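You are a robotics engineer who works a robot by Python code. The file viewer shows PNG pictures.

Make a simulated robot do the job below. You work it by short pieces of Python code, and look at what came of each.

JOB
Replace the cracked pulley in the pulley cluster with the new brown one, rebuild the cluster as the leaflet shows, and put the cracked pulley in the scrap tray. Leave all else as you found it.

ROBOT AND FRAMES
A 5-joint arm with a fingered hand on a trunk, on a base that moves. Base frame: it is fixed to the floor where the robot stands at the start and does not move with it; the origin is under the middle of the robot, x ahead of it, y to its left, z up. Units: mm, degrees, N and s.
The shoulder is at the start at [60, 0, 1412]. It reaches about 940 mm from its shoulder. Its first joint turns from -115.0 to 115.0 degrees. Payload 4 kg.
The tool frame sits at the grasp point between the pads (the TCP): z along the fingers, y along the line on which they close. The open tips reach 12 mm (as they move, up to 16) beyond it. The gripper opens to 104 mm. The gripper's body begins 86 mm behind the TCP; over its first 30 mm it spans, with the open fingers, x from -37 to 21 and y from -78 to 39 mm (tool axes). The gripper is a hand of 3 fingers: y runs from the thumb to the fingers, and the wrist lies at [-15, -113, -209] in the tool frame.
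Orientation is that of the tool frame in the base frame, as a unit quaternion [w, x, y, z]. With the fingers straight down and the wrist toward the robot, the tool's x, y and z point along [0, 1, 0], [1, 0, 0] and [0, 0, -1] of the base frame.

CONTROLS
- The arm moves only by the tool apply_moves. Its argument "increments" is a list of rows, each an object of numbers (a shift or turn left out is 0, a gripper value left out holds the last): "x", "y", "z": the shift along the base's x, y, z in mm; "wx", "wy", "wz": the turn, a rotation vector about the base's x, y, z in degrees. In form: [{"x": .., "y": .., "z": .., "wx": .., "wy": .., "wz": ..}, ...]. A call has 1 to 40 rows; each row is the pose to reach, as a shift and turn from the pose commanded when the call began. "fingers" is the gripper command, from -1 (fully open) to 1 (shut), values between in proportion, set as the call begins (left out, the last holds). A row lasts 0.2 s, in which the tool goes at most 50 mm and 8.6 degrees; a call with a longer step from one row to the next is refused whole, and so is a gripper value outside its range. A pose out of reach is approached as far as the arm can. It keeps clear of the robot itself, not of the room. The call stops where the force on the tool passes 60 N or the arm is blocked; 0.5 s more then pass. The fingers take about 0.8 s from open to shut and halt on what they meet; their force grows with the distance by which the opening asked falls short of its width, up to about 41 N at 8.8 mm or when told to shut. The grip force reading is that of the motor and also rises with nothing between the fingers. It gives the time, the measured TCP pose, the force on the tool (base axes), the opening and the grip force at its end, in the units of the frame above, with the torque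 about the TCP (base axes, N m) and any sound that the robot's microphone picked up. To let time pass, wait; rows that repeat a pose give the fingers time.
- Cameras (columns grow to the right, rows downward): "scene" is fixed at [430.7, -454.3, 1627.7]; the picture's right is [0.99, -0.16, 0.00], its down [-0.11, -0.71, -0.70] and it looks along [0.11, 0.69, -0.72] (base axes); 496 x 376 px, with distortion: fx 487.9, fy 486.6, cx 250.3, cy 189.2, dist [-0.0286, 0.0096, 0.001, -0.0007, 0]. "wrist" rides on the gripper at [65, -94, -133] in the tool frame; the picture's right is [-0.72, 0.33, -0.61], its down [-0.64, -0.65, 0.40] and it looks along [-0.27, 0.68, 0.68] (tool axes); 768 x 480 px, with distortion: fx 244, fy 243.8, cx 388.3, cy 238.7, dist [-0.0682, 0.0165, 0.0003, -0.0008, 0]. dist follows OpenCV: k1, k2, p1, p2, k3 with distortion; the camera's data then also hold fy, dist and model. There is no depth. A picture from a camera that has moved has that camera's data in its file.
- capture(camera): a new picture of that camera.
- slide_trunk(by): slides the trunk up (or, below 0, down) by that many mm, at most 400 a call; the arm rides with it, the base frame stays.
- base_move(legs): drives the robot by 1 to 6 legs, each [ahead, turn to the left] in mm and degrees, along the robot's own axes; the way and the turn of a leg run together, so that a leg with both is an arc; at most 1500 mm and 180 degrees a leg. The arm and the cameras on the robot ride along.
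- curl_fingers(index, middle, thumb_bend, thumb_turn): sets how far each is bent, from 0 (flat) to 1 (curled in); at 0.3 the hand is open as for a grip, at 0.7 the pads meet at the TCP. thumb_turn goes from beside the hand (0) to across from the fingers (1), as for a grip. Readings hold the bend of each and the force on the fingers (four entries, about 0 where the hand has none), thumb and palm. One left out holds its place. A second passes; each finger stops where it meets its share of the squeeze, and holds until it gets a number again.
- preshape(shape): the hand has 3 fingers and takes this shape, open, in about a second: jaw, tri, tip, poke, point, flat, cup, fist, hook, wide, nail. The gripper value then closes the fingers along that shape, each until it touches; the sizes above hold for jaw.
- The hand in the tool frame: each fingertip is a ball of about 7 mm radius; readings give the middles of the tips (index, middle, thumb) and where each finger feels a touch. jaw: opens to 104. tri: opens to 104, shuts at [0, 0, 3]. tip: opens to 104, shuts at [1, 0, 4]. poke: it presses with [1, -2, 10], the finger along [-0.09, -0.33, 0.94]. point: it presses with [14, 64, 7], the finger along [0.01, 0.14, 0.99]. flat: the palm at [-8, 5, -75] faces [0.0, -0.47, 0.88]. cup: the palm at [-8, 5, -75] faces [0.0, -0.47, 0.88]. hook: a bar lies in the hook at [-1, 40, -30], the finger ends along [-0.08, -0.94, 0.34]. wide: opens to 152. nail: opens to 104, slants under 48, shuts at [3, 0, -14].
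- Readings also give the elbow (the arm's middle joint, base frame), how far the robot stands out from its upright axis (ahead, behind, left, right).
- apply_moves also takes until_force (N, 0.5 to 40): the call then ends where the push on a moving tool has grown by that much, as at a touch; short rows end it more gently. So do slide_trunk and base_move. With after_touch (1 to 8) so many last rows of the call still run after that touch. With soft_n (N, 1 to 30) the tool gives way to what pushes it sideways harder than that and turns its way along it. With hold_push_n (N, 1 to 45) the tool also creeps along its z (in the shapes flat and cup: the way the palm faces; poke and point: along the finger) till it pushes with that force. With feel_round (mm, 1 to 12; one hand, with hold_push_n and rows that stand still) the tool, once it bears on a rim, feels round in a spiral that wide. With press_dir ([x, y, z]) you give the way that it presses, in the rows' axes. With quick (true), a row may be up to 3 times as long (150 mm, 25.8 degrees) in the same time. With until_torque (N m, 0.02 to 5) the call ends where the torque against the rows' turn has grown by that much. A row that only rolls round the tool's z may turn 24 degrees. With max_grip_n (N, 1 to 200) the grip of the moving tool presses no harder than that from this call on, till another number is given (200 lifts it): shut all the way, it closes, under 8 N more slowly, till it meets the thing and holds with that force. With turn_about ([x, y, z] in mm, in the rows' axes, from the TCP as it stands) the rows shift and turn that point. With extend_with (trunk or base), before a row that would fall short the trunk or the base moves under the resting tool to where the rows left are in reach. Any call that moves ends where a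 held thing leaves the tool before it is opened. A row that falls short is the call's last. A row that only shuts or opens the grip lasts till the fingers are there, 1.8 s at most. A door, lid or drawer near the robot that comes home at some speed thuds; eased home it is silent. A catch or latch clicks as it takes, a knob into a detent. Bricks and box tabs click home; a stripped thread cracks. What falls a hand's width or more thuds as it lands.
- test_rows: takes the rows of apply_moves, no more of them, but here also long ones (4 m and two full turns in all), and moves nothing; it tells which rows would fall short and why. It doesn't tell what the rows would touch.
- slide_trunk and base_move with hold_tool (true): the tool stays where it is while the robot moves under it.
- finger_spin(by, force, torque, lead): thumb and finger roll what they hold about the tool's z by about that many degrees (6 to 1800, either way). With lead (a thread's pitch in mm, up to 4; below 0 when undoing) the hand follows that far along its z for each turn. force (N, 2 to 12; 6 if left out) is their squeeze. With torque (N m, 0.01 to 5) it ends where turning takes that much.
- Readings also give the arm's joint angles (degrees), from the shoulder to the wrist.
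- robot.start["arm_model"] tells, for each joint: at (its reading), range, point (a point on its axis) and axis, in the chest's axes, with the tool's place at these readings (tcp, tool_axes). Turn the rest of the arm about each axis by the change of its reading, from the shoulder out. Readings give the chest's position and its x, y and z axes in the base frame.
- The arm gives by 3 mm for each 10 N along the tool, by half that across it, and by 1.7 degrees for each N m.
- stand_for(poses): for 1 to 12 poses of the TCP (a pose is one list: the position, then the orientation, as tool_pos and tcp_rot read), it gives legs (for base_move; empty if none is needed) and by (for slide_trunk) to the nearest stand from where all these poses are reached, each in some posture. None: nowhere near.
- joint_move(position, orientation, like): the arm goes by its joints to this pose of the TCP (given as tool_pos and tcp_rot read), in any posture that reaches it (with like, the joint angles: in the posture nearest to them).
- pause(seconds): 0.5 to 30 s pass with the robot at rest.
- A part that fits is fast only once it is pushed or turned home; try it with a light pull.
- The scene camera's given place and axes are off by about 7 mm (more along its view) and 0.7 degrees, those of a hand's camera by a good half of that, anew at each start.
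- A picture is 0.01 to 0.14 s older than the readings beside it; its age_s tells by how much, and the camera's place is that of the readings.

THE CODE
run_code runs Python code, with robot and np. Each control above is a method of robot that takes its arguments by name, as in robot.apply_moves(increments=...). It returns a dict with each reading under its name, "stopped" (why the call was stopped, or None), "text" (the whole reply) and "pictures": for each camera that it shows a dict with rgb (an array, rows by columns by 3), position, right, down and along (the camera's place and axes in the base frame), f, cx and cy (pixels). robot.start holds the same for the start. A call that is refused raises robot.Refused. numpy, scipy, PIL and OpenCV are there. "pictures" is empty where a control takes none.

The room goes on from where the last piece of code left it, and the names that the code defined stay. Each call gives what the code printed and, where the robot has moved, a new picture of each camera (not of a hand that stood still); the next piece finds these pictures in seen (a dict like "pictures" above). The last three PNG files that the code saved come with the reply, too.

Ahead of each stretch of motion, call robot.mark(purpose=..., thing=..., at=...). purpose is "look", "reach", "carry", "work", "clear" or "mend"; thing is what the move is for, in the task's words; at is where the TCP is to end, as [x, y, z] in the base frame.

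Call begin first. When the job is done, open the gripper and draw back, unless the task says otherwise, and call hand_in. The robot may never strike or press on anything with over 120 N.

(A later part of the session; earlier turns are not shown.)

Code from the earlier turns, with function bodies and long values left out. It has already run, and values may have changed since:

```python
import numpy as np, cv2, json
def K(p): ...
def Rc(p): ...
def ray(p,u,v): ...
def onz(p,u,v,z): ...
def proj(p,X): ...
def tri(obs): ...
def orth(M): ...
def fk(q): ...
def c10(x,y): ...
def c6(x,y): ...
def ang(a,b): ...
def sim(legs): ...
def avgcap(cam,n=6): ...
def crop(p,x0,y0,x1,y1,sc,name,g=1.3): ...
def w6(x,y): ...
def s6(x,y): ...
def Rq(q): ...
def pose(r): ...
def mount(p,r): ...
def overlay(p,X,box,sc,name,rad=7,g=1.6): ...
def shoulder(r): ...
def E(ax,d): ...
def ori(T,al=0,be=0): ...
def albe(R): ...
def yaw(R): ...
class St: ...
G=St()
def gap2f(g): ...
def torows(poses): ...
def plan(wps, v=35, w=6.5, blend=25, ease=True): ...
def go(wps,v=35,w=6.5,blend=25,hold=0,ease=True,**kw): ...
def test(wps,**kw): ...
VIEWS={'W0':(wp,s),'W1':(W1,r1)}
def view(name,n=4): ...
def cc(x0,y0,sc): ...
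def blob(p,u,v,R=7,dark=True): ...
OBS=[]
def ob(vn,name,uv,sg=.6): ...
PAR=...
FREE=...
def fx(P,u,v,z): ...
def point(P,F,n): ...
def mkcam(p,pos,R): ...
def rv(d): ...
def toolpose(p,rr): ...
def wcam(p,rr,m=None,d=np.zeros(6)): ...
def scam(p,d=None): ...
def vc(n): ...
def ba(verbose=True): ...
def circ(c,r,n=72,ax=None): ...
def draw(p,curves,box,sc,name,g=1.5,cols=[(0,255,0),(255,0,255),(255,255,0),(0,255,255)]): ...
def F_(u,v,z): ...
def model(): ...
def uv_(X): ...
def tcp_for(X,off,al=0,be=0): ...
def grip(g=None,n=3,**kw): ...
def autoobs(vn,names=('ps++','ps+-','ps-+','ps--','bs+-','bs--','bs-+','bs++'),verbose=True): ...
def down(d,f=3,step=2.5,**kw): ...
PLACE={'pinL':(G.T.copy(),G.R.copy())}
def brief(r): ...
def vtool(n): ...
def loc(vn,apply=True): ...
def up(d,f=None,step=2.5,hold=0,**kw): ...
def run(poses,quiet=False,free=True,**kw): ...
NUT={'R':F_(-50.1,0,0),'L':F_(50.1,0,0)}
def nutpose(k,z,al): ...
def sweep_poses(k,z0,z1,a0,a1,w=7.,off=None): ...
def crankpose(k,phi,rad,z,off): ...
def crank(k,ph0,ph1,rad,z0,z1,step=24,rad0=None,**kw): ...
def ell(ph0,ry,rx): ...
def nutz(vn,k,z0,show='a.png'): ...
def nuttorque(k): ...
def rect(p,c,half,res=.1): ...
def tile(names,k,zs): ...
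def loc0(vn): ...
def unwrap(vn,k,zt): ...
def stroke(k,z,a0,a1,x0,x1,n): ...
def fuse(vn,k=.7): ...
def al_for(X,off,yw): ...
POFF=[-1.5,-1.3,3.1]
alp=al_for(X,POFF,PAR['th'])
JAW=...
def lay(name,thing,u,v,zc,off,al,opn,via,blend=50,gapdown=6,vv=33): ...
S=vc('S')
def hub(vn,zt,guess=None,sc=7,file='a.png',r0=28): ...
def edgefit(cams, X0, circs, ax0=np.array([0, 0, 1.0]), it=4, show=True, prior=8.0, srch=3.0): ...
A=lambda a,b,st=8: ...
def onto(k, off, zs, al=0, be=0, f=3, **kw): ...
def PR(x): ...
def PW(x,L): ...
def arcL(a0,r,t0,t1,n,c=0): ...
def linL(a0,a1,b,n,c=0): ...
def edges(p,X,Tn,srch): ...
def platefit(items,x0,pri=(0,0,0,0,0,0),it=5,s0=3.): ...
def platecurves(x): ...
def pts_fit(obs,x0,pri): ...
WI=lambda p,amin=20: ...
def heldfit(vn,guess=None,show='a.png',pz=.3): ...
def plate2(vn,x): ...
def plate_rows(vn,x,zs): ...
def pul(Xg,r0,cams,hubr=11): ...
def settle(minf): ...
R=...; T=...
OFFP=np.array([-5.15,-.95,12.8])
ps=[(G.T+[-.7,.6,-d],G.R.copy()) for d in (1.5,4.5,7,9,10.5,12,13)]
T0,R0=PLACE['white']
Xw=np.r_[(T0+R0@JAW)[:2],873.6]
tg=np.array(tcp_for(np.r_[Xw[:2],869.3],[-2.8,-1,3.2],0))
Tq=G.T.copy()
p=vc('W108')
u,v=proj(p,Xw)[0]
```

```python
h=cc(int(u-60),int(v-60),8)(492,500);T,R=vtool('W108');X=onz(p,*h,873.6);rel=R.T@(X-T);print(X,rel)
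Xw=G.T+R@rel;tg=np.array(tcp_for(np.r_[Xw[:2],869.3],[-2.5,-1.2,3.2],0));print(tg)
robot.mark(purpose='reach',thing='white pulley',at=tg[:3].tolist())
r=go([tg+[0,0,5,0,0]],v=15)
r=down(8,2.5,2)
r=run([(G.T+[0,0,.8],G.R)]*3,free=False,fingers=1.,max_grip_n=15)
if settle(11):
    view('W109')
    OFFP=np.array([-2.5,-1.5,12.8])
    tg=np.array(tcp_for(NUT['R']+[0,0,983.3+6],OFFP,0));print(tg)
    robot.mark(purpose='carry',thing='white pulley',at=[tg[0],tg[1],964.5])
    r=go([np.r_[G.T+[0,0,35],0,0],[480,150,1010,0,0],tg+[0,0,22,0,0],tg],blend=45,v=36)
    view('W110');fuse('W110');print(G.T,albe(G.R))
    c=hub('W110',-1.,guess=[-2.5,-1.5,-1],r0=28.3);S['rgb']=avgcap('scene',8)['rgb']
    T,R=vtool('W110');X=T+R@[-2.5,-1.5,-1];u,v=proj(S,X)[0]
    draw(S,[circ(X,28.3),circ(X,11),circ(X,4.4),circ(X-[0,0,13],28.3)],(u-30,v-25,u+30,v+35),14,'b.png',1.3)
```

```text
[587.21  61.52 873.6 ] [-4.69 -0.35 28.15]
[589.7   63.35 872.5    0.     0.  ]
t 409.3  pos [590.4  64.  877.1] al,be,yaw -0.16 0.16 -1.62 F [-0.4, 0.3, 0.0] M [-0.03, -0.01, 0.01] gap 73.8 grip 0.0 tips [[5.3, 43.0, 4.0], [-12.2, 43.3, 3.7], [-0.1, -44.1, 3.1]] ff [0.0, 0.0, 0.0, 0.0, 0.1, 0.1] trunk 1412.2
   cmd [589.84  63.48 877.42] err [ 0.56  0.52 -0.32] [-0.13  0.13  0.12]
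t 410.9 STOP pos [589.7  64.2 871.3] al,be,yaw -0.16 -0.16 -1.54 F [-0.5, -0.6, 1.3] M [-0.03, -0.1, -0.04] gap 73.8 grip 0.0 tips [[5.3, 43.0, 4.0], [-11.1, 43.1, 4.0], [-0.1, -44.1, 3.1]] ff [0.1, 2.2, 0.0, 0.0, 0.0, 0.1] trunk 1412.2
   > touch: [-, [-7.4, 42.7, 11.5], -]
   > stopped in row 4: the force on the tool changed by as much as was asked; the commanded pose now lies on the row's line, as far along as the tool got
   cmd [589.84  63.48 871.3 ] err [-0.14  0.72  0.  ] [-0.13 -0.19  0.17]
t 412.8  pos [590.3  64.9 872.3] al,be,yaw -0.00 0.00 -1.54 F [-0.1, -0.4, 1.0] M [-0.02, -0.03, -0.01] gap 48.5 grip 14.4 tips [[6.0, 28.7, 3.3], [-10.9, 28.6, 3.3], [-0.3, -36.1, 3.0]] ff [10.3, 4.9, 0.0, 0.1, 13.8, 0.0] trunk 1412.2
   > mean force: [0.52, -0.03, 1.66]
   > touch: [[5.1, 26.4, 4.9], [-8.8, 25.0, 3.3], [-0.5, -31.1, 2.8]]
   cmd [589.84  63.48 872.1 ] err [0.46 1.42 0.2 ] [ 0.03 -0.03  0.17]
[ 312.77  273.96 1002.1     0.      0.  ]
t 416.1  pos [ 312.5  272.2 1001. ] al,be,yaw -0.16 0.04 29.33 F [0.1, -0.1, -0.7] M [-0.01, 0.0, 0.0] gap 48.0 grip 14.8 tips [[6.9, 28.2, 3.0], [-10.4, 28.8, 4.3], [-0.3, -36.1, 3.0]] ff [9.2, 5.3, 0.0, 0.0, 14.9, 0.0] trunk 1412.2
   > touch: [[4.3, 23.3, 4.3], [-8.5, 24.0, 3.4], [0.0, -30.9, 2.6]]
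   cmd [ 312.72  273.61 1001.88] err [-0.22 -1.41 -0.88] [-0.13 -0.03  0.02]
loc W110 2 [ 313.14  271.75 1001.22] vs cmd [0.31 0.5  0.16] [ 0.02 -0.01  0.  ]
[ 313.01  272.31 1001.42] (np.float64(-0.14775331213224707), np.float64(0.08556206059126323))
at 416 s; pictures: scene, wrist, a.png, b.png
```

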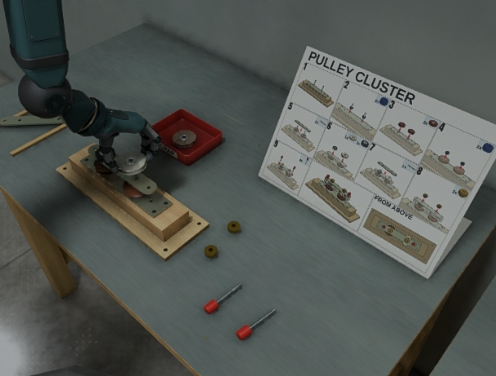

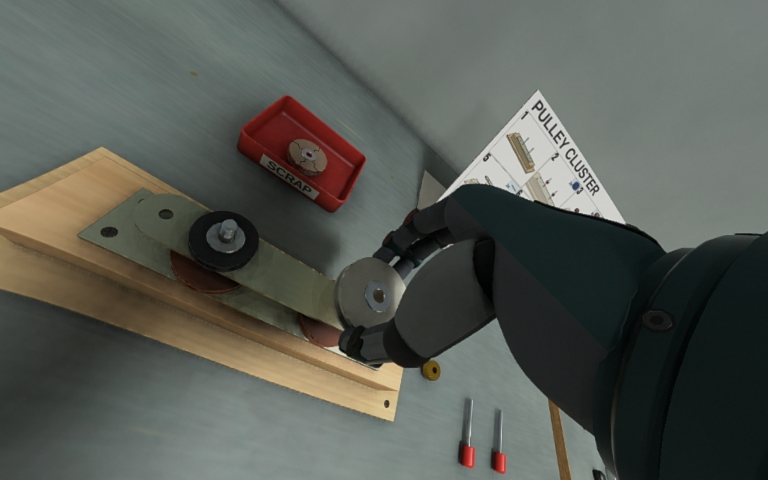

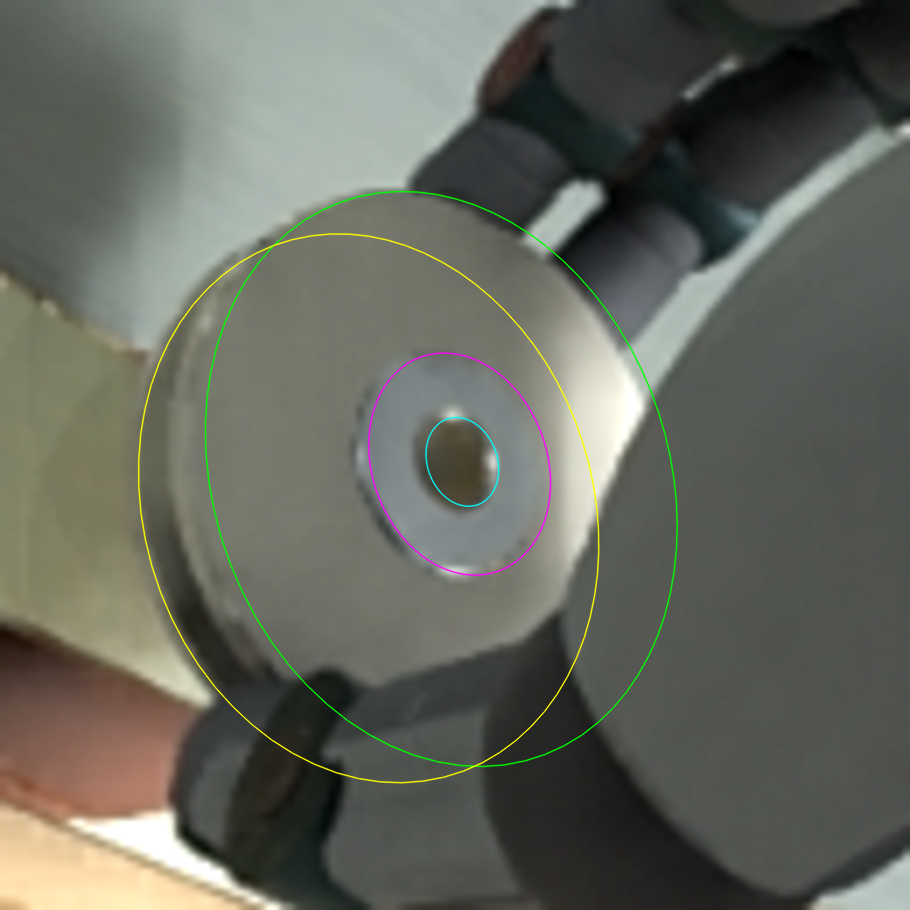

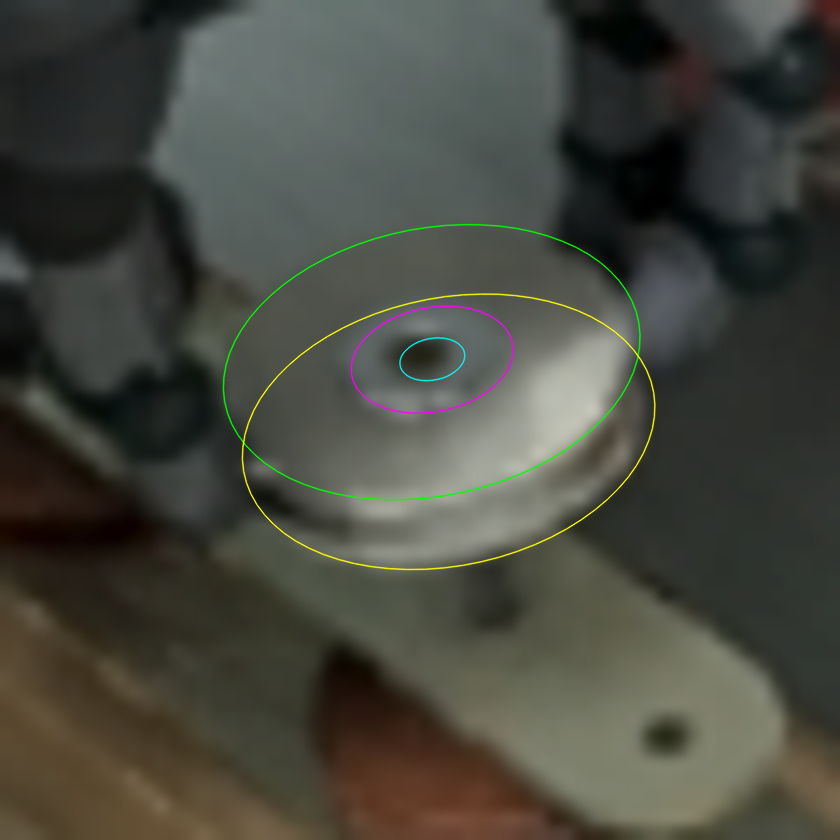

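```python
p=vc('W110');h=c(455,462);hs=cc(int(u-30),int(v-25),14)(423,357)
X,e=tri([(p,*h),(S,*hs)]);print(X,e,R.T@(X-T),NUT['R'])
yw=yaw(R)
X1,ax,M=edgefit([p,S],X,[(0,11,0,A(0,360,12)),(0,4.5,0,A(0,360,20)),(0,28.3,-12.8,A(60,130,6)),(0,28.3,-1.2,A(-60,40,6)),(1,4.5,0,A(0,360,20)),(1,28.3,-12.8,A(-140,-70,8))])
print('in tool',R.T@(X1-T),R.T@ax)
u1,v1=proj(p,X1)[0];draw(p,[circ(X1-1.2*ax,28.3,ax=ax),circ(X1,11,ax=ax),circ(X1,4.5,ax=ax),circ(X1-ax*12.8,28.3,ax=ax)],(u1-60,v1-60,u1+60,v1+60),7,'a.png',1.6)
draw(p,[circ(NUT['L']+[0,0,983.3],4),circ(NUT['L']+[0,0,965.6],11),circ(F_(88.3,0,951.6),3.5)]+[circ(point(PAR,FREE,n_),3.7) for n_ in('ps++','ps+-')],(80,180,280,290),6,'b.png',1.4)
print([o[1] for o in OBS if o[0]=='W110'])
```

```text
[ 311.93  269.15 1002.51] [0.0, 0.0] [-1.67 -2.34 -1.28] [312.69 271.04   0.  ]
centre [ 311.81  269.09 1002.96] axis [ 0.01 -0.01  1.  ] tilt 0.5 rms 0.68 106
in tool [-1.67 -2.47 -1.73] [-0.01 -0.   -1.  ]
['ps+-', 'bs--']
at 416 s; pictures: a.png, b.png
```

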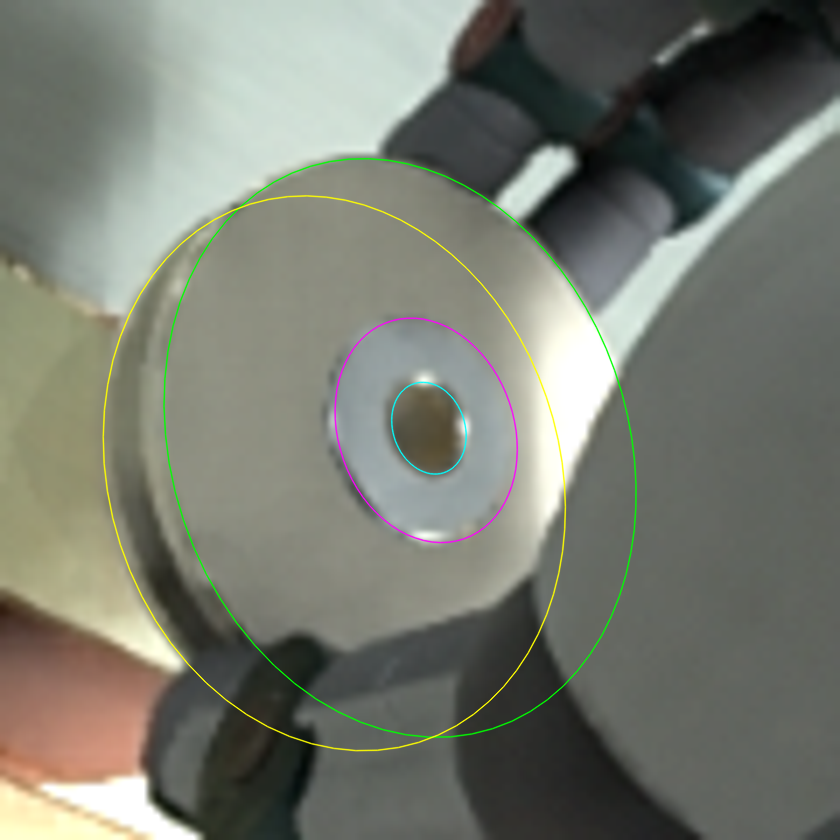

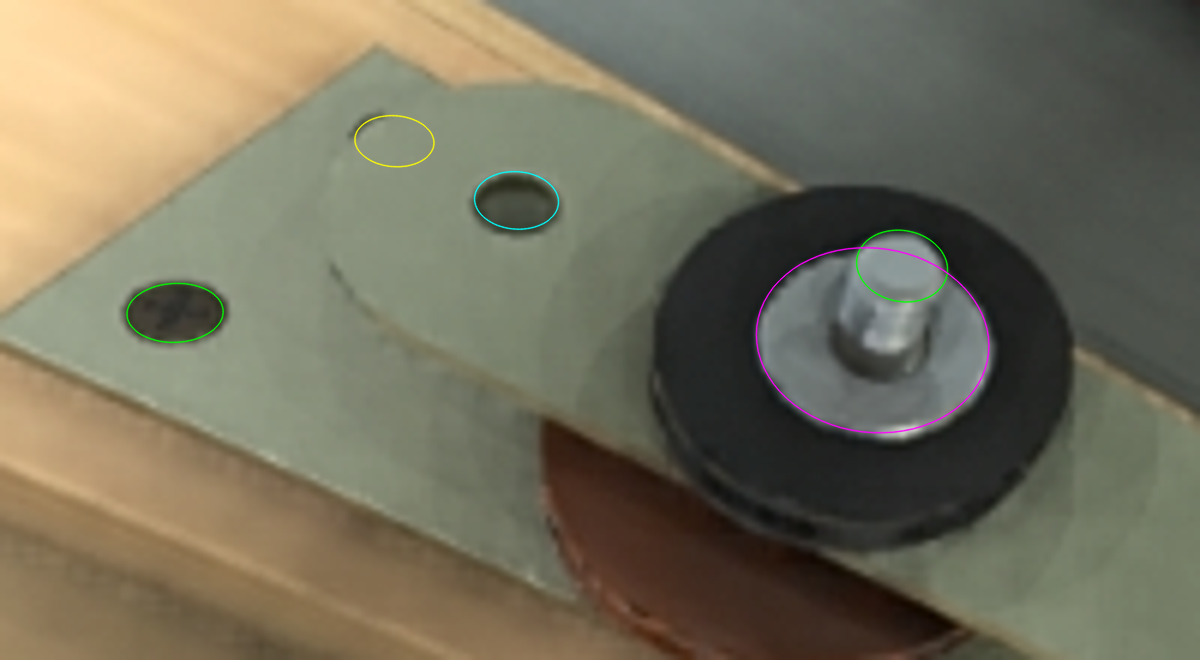

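```python
OFFP=np.array([-1.5,-2.3,12.5]);G.T,G.R=T.copy(),R.copy()
robot.mark(purpose='carry',thing='white pulley',at=[314,273.5,964])
r=onto('R',OFFP,[987.5,985.8,984.4,983,981.5,980,977.5,974,969,964,959,955.5,953,951,949.5],f=4)
view('W111');fuse('W111');print(G.T+G.R@OFFP)
c=hub('W111',-1.,guess=[-1.6,-2.3,-1.4],r0=28.3)
```

```text
t 418.1 STOP pos [314.3 275.8 995.7] al,be,yaw 0.17 -0.30 29.33 F [-0.1, 0.6, 2.9] M [-0.01, -0.03, 0.01] gap 47.1 grip 15.6 tips [[6.4, 28.7, 4.2], [-10.4, 28.8, 4.3], [1.1, -36.3, 1.6]] ff [10.5, 6.0, 0.1, 0.1, 14.7, 0.0] trunk 1412.1
   > touch: [[3.2, 24.9, 4.0], [-8.3, 24.0, 3.7], [0.1, -30.7, 3.5]]
   > stopped in row 7: the force on the tool changed by as much as was asked; the commanded pose now lies on the row's line, as far along as the tool got
   cmd [313.97 273.47 995.7 ] err [0.33 2.33 0.  ] [ 0.3  -0.17  0.17]
loc W111 2 [313.8  275.24 995.65] vs cmd [0.37 0.   0.12] [-0.01 -0.02  0.02]
[312.6  272.3  983.16]
at 418 s; pictures: scene, wrist, a.png
```

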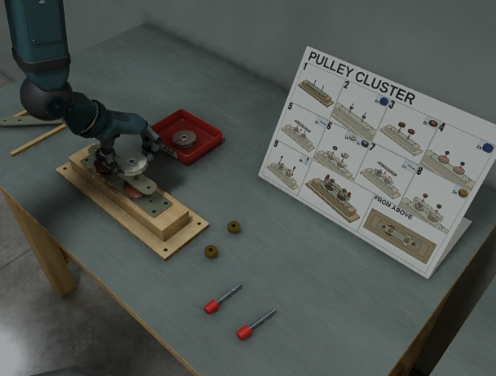

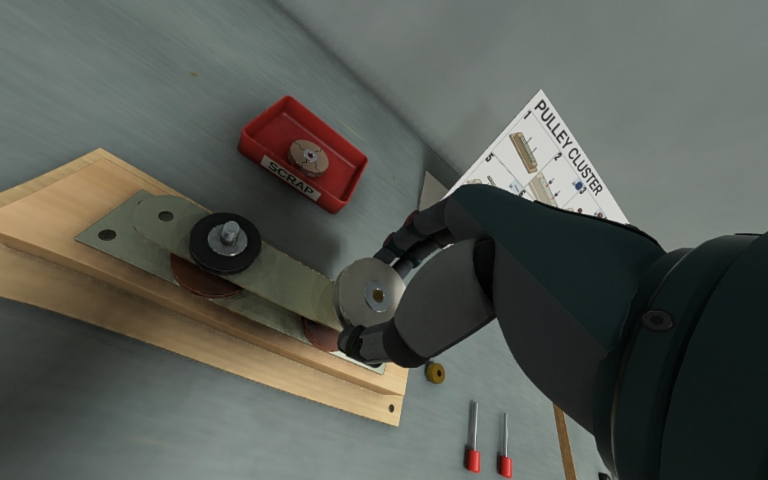

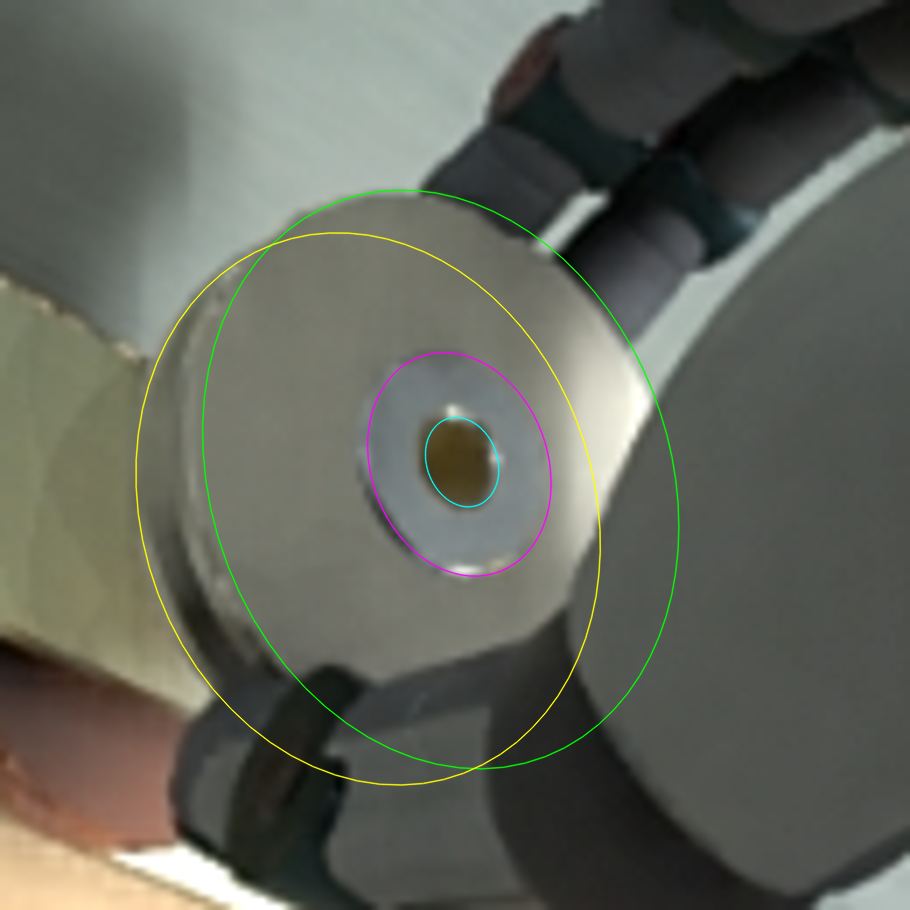

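```python
T,R=vtool('W111');G.T=T.copy();print(T+R@OFFP)
r=onto('R',OFFP,[984.4,984.2,983.2,982,980.5,979,977,974,969,964,959,955.5,953,951,949.5],f=5)
view('W112');fuse('W112');print(G.T+G.R@OFFP)
c=hub('W112',-1.,guess=[-1.6,-2.3,-1.4],r0=28.3)
```

```text
[312.58 272.84 983.14]
t 422.0 STOP pos [313.7 274.7 963.9] al,be,yaw 0.27 -0.24 28.98 F [-0.2, -0.1, 2.0] M [-0.03, -0.01, -0.03] gap 47.1 grip 14.9 tips [[6.4, 28.7, 4.2], [-10.4, 28.8, 4.3], [-0.6, -35.4, 2.8]] ff [10.4, 6.4, 0.0, 0.1, 15.0, 0.0] trunk 1412.1
   > touch: [[4.9, 24.5, 3.9], [-9.1, 24.3, 3.9], [-0.3, -31.5, 3.5]]
   > stopped in row 15: the force on the tool changed by as much as was asked; the commanded pose now lies on the row's line, as far along as the tool got
   cmd [313.97 273.47 963.9 ] err [-0.27  1.23  0.  ] [ 0.35 -0.08 -0.18]
loc W112 2 [313.63 274.   964.03] vs cmd [ 0.28 -0.05 -0.01] [-0.01 -0.01  0.01]
[312.46 271.45 951.48]
at 422 s; pictures: scene, wrist, a.png
```

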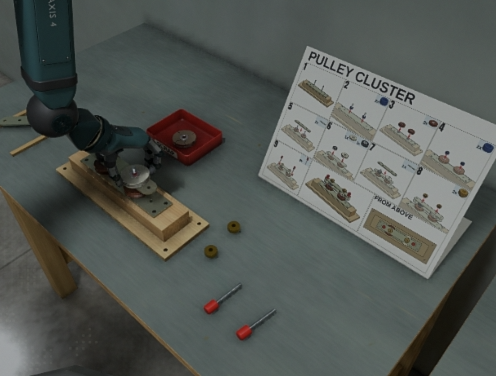

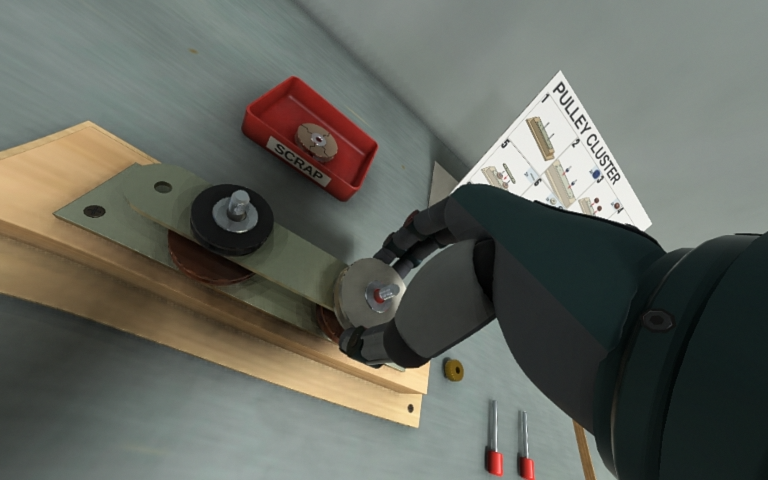

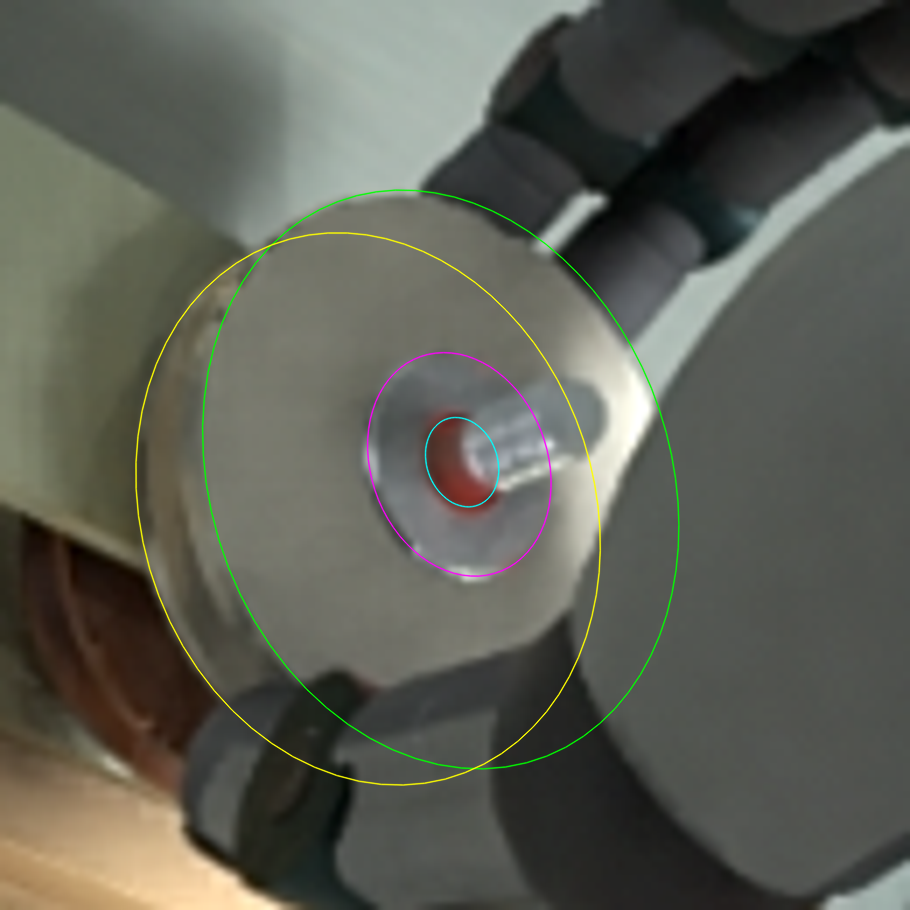

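```python
T0,R0=PLACE['top'];tg=np.r_[T0,alp,0]
robot.mark(purpose='clear',thing='white pulley',at=(G.T+[0,0,55]).tolist())
r=grip(66,n=1,max_grip_n=22)
robot.mark(purpose='reach',thing='top plate',at=tg[:3].tolist())
Tq=G.T.copy()
r=go([np.r_[Tq+[0,0,56],0,0],[185,450,1015,0,0],tg+[0,0,75,0,0],tg+[0,0,24,0,0]],blend=25,v=37)
view('W113');S['rgb']=avgcap('scene',8)['rgb']
x=heldfit('W113',guess=[-1.5,-1.5,24.5]);draw(S,platecurves(x),(0,70,120,170),8,'b.png',1.4)
```

```text
t 423.1  pos [313.9 274.5 963.1] al,be,yaw 0.37 -0.18 28.98 F [-0.6, 0.0, -1.5] M [0.02, -0.04, 0.0] gap 68.2 grip 0.1 tips [[6.4, 41.2, 3.9], [-10.5, 41.5, 4.4], [0.2, -42.2, 3.3]] ff [0.1, 0.0, 0.0, 0.1, 0.0, 0.0] trunk 1412.2
   > mean force: [-0.01, 0.16, 1.06]
   cmd [313.73 273.85 963.99] err [ 0.17  0.65 -0.89] [ 0.28  0.09 -0.12]
t 427.1  pos [ 52.8 628.  896.8] al,be,yaw -0.92 0.05 82.20 F [0.3, -0.7, -0.7] M [0.0, 0.01, 0.06] gap 68.1 grip 0.1 tips [[6.4, 41.2, 3.9], [-10.5, 41.5, 4.4], [-0.2, -41.2, 3.4]] ff [0.0, 0.0, 0.1, 0.0, 0.1, 0.0] trunk 1412.2
   cmd [ 51.91 626.13 897.28] err [ 0.89  1.87 -0.48] [-0.01  0.25 -0.17]
plate [ 54.06 623.36 873.71  83.33  -0.48   0.63] med res 0.13 83
W113 in tool [-1.64 -3.29 22.9 ] yaw diff 1.18
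at 427 s; pictures: scene, wrist, a.png, b.png
```

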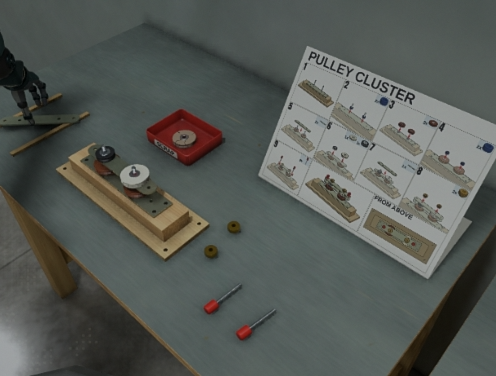

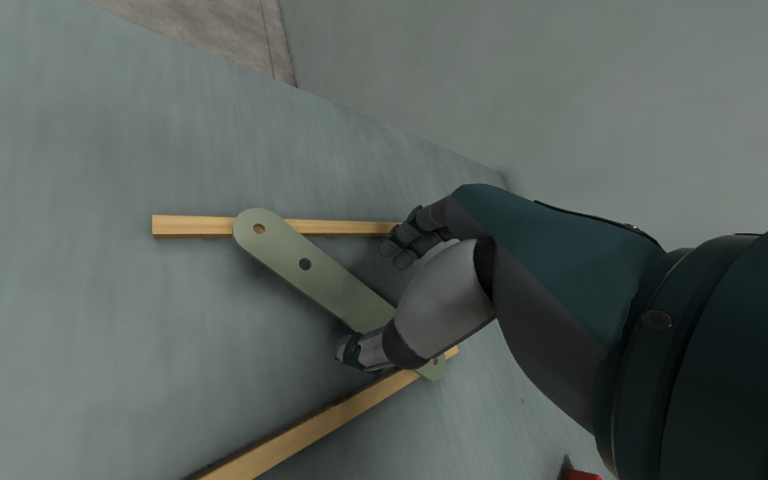

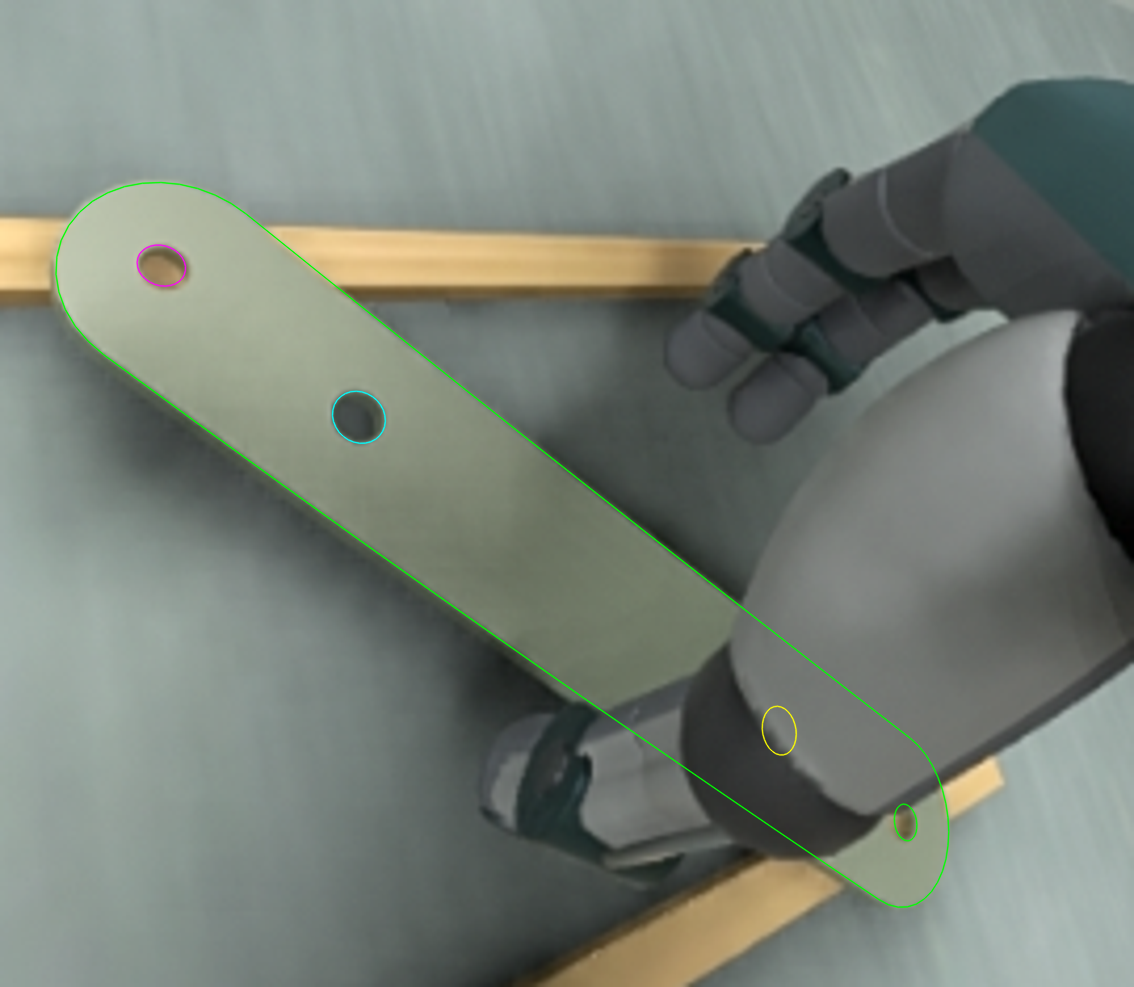

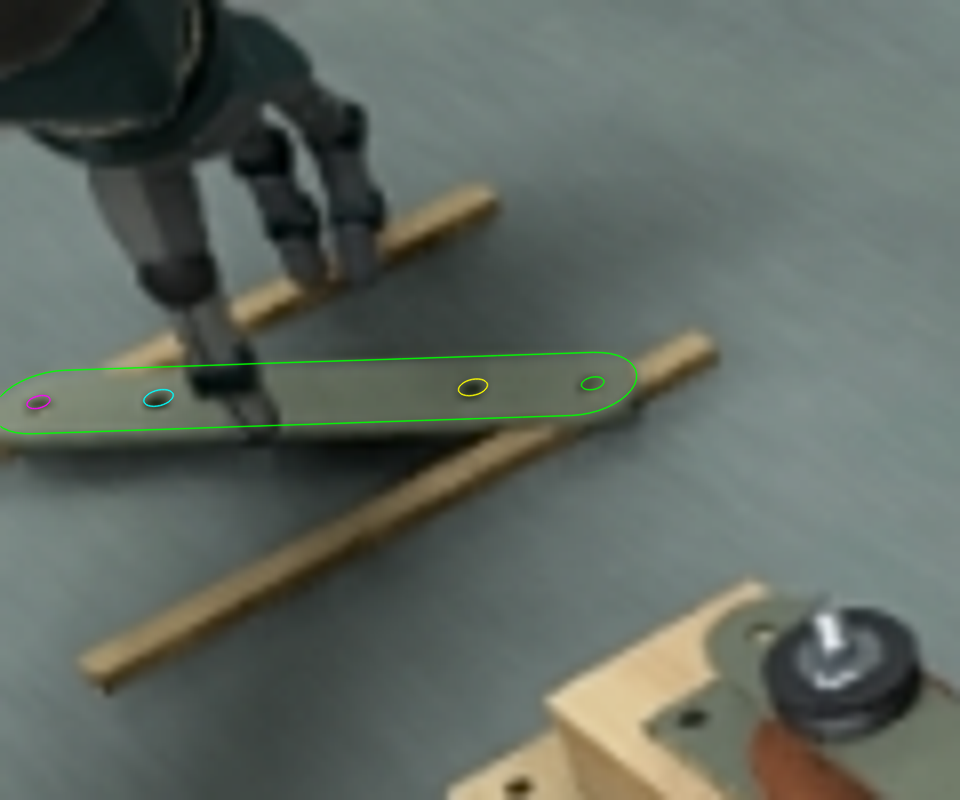

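```python
Xp=G.T+G.R@np.array([-2.0,-2.3,26.0]);print(Xp)
tg=np.array(tcp_for(np.r_[Xp[:2],870.7],POFF,-1.6));print(tg)
robot.mark(purpose='reach',thing='top plate',at=tg[:3].tolist())
r=go([tg],v=13,fingers=gap2f(50))
r=grip(None,n=2,max_grip_n=22)
settle(18)
view('W114');x=heldfit('W114')
```

```text
[ 54.11 623.51 871.33]
[ 52.7  625.   873.76  -1.6    0.  ]
t 428.2  pos [ 54.5 624.4 871.7] al,be,yaw -1.49 -0.09 82.78 F [0.2, -0.6, 0.6] M [0.0, -0.02, -0.04] gap 46.2 grip 0.1 tips [[5.3, 29.4, 3.6], [-10.5, 29.9, 3.9], [-0.3, -28.5, 2.8]] ff [0.0, 0.0, 0.1, 0.1, 0.1, 0.1] trunk 1412.2
   cmd [ 53.06 624.88 873.35] err [ 1.44 -0.48 -1.65] [ 0.09  0.08 -0.05]
t 429.7  pos [ 54.4 624.4 871.7] al,be,yaw -1.49 -0.09 82.78 F [-0.8, 0.3, -0.5] M [0.01, 0.01, -0.01] gap 30.0 grip 22.6 tips [[4.5, 20.9, 3.0], [-11.3, 20.9, 3.6], [1.5, -21.8, 2.8]] ff [12.9, 7.4, 0.0, 0.0, 20.2, 0.0] trunk 1412.1
   > mean force: [-0.26, -0.22, 0.2]
   > touch: [[6.8, 17.3, 3.2], [-11.6, 16.8, 2.8], [-0.1, -16.5, 2.9]]
   cmd [ 53.06 624.88 873.35] err [ 1.34 -0.48 -1.65] [ 0.09  0.08 -0.05]
plate [ 54.14 622.61 873.08  81.69  -0.38   1.19] med res 0.14 79
W114 in tool [-0.31 -0.86 -0.38] yaw diff -1.06
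at 430 s; pictures: scene, wrist, a.png
```

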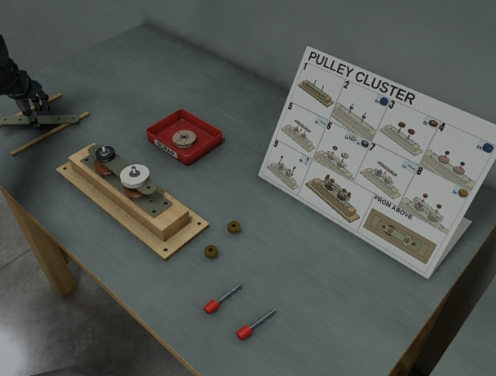

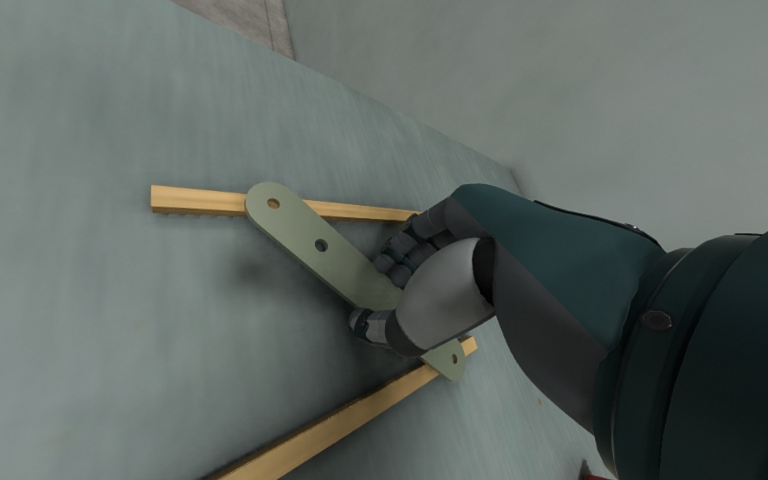

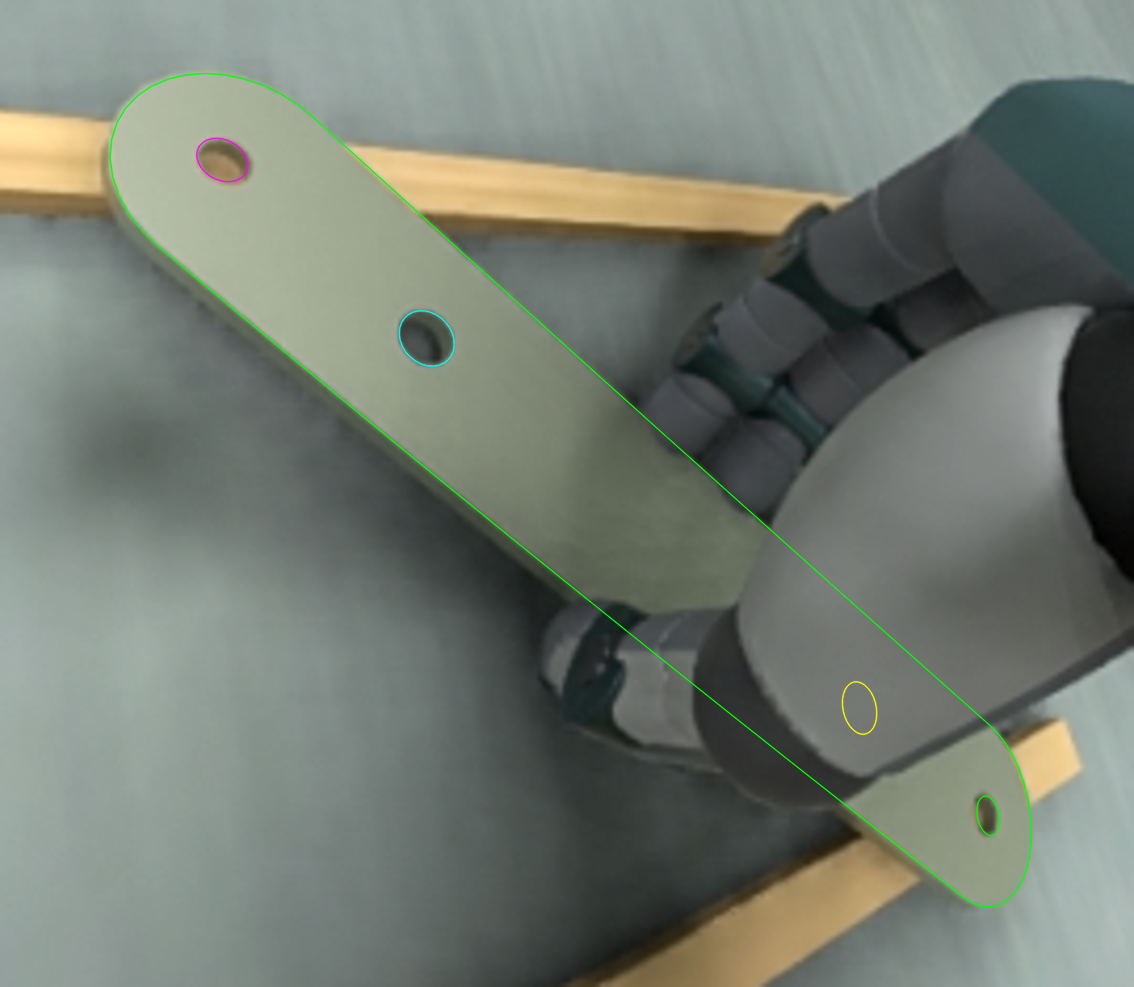

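```python
OFFM=np.array([-.3,-.8,5.0])
tg=np.array(tcp_for(F_(0,0,983.3+6),OFFM,-2.6));print(tg)
robot.mark(purpose='carry',thing='top plate',at=[tg[0],tg[1],971])
r=go([np.r_[G.T+[0,0,45],albe(G.R)],[140,500,1012,-2,0],tg+[0,0,24,0,0],tg],blend=40,v=33)
view('W115');fuse('W115');print(G.T,albe(G.R))
x=heldfit('W115');print(uv_(x[:3]))
S['rgb']=avgcap('scene',8)['rgb'];xa=plate2('W115',x);T,R=vtool('W115');print(R.T@(xa[:3]-T),uv_(xa[:3]))
draw(S,platecurves(xa),(60,110,180,210),9,'b.png',1.5)
```

```text
[281.91 311.28 994.28  -2.6    0.  ]
t 433.5  pos [280.3 309.8 995. ] al,be,yaw -2.51 -0.03 40.05 F [-0.2, 0.9, -0.1] M [-0.01, 0.0, 0.01] gap 27.6 grip 22.0 tips [[5.8, 21.2, 3.7], [-11.3, 20.9, 3.6], [0.6, -22.5, 2.8]] ff [12.4, 7.9, 0.1, 0.1, 20.4, 0.0] trunk 1412.2
   > touch: [[5.0, 17.4, 3.6], [-10.6, 17.1, 4.5], [-0.3, -16.8, 2.1]]
   cmd [281.59 310.98 994.42] err [-1.29 -1.18  0.58] [ 0.07  0.02 -0.08]
loc W115 6 [280.58 309.91 995.51] vs cmd [0.38 0.89 0.26] [ 0.02 -0.   -0.05]
[280.88 310.23 995.18] (np.float64(-2.6113848430000766), np.float64(-0.0216170244483318))
plate [280.65 308.92 994.99  40.2    1.43   0.92] med res 0.19 76
W115 in tool [-0.77 -0.59  0.55] yaw diff 0.04
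[-0.52 -1.66]
scene -50.1 [0.31 0.13]
scene -88.3 [0.2  0.04]
wrist 88.3 [ 0.51  0.56 -0.17] 24
wrist 50.1 [-0.11 -0.16  0.32] 24
wrist -88.3 [-0.27 -0.13  0.04] 24
pts [281.32 309.33 993.8   39.84   1.99   0.92] [-0.   0.  -0.   0.   0.  -0.  -0.   0.1  0.  -0.1  0.   0.  -0.  -0.   0.   0. ]
[-0.83  0.19  1.75] [-0.61 -0.88]
at 434 s; pictures: scene, wrist, a.png, b.png
```

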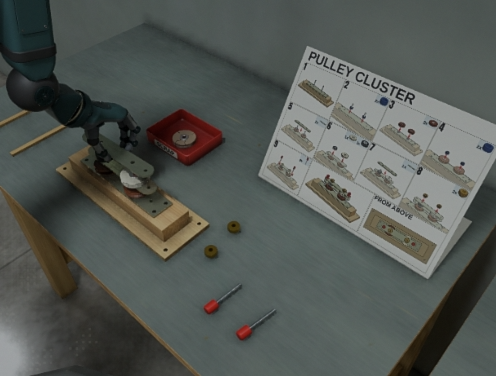

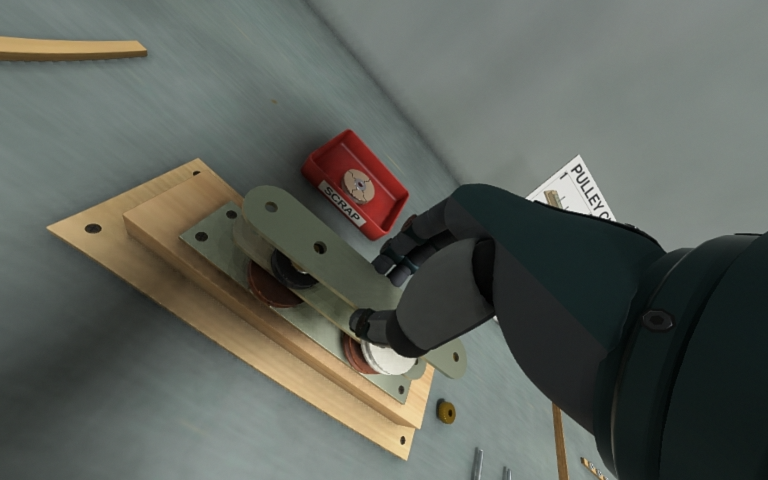

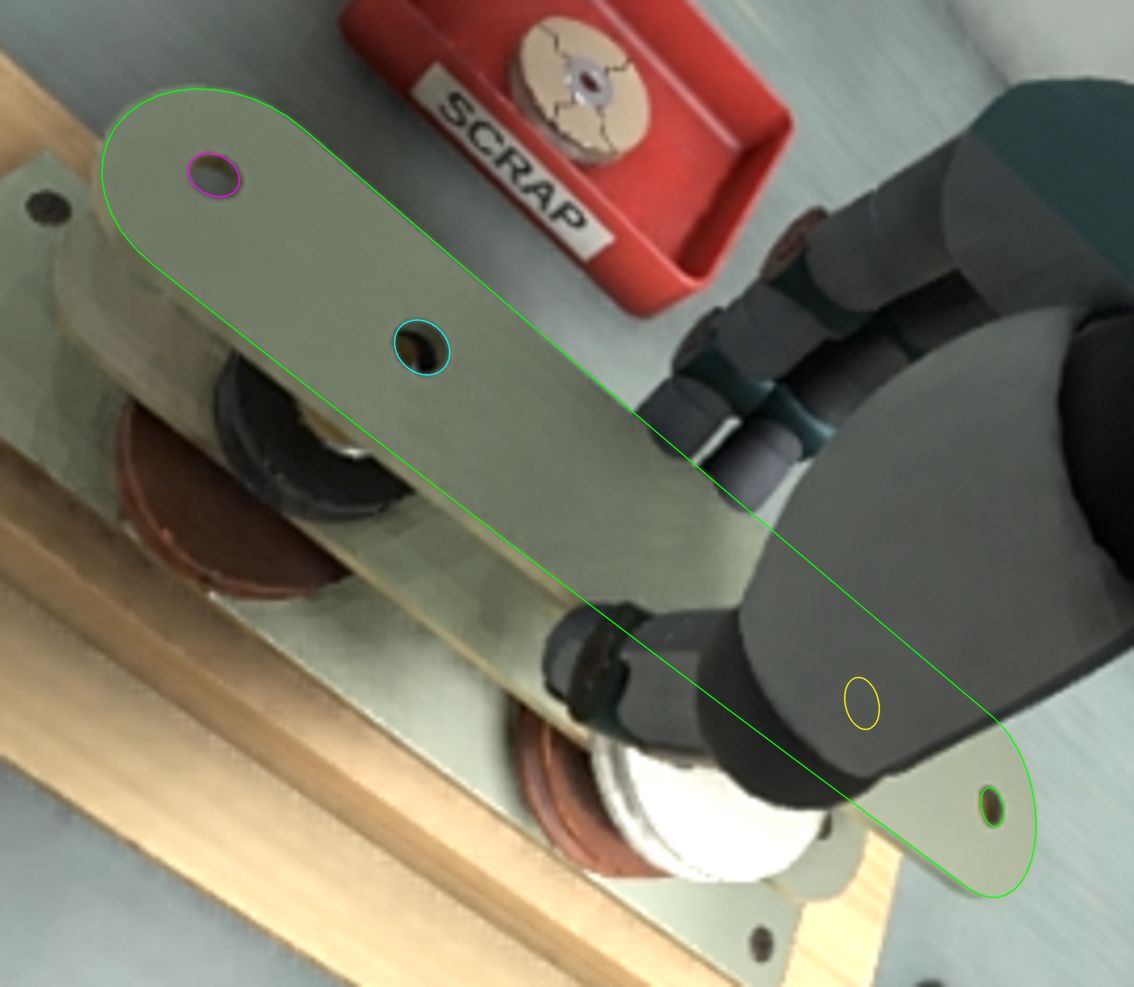

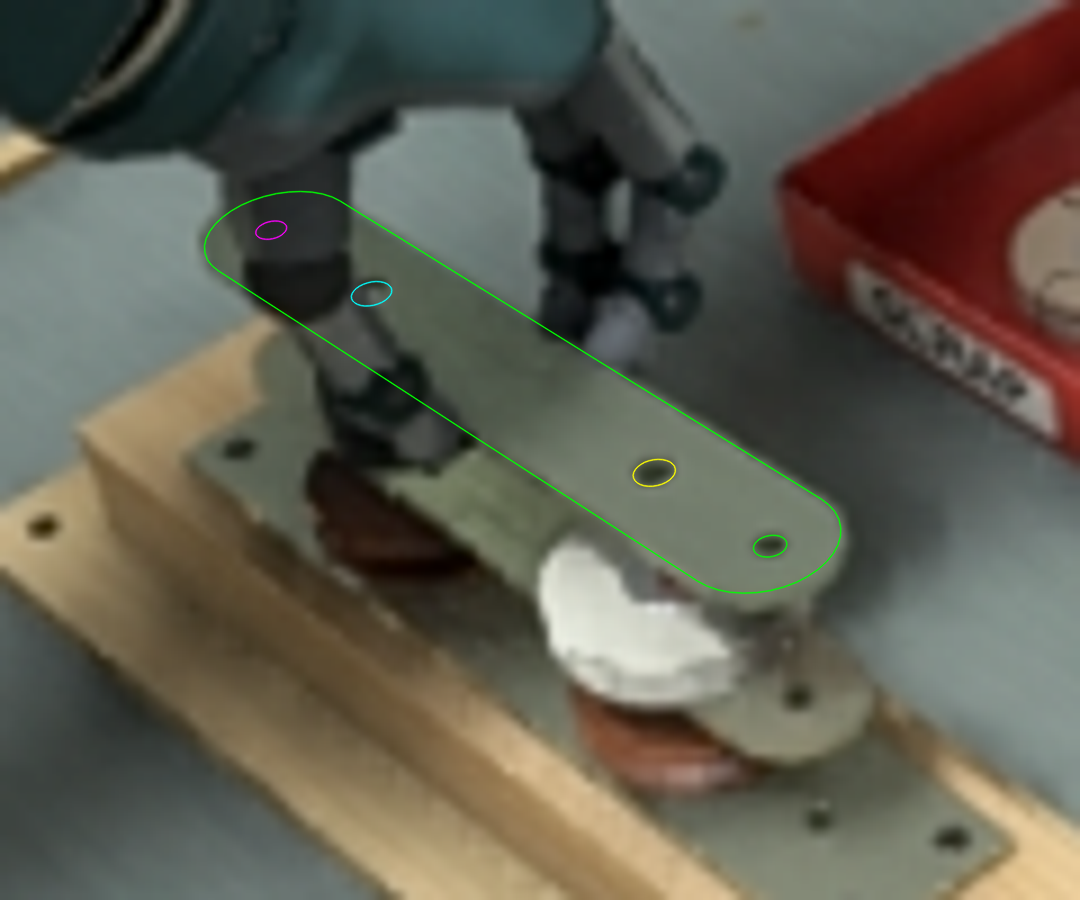

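```python
xb=np.array([281.2,309.25,994.0,39.98,1.85,.9])
ps,cb=plate_rows('W115',xb,[988.5,987,985.6,984.4,983.2,982,980.8,979.5,977,973.5,970,967.5,966,964.5,963.2])
robot.mark(purpose='carry',thing='top plate',at=ps[-3][0].tolist())
r=run(ps,free=False,until_force=4)
view('W116');fuse('W116');print(G.T+G.R@cb)
crop(VIEWS['W116'][0],200,160,500,420,4,'a.png',1.3)
```

```text
al -1.4357180120092523 cb [-0.78 -0.02  5.54]
pitch -0.6458550840773659
t 437.2 STOP pos [280.6 311.8 970.5] al,be,yaw -1.28 0.02 38.41 F [0.3, -0.6, 1.2] M [-0.02, -0.02, -0.02] gap 27.6 grip 21.9 tips [[5.8, 21.2, 3.7], [-11.3, 20.9, 3.6], [0.6, -22.5, 2.8]] ff [12.7, 8.2, 0.0, 0.0, 21.1, 0.0] trunk 1412.1
   > touch: [[4.8, 16.9, 4.9], [-11.0, 17.4, 3.9], [0.3, -16.9, 2.3]]
   > stopped in row 15: the force on the tool changed by as much as was asked; the commanded pose now lies on the row's line, as far along as the tool got
   cmd [281.08 311.09 970.5 ] err [-0.48  0.71  0.  ] [ 0.11  0.11 -0.07]
loc W116 5 [281.79 311.72 970.96] vs cmd [0.91 0.8  0.28] [ 0.01 -0.05  0.01]
[282.12 310.8  965.3 ]
at 437 s; pictures: scene, wrist, a.png
```

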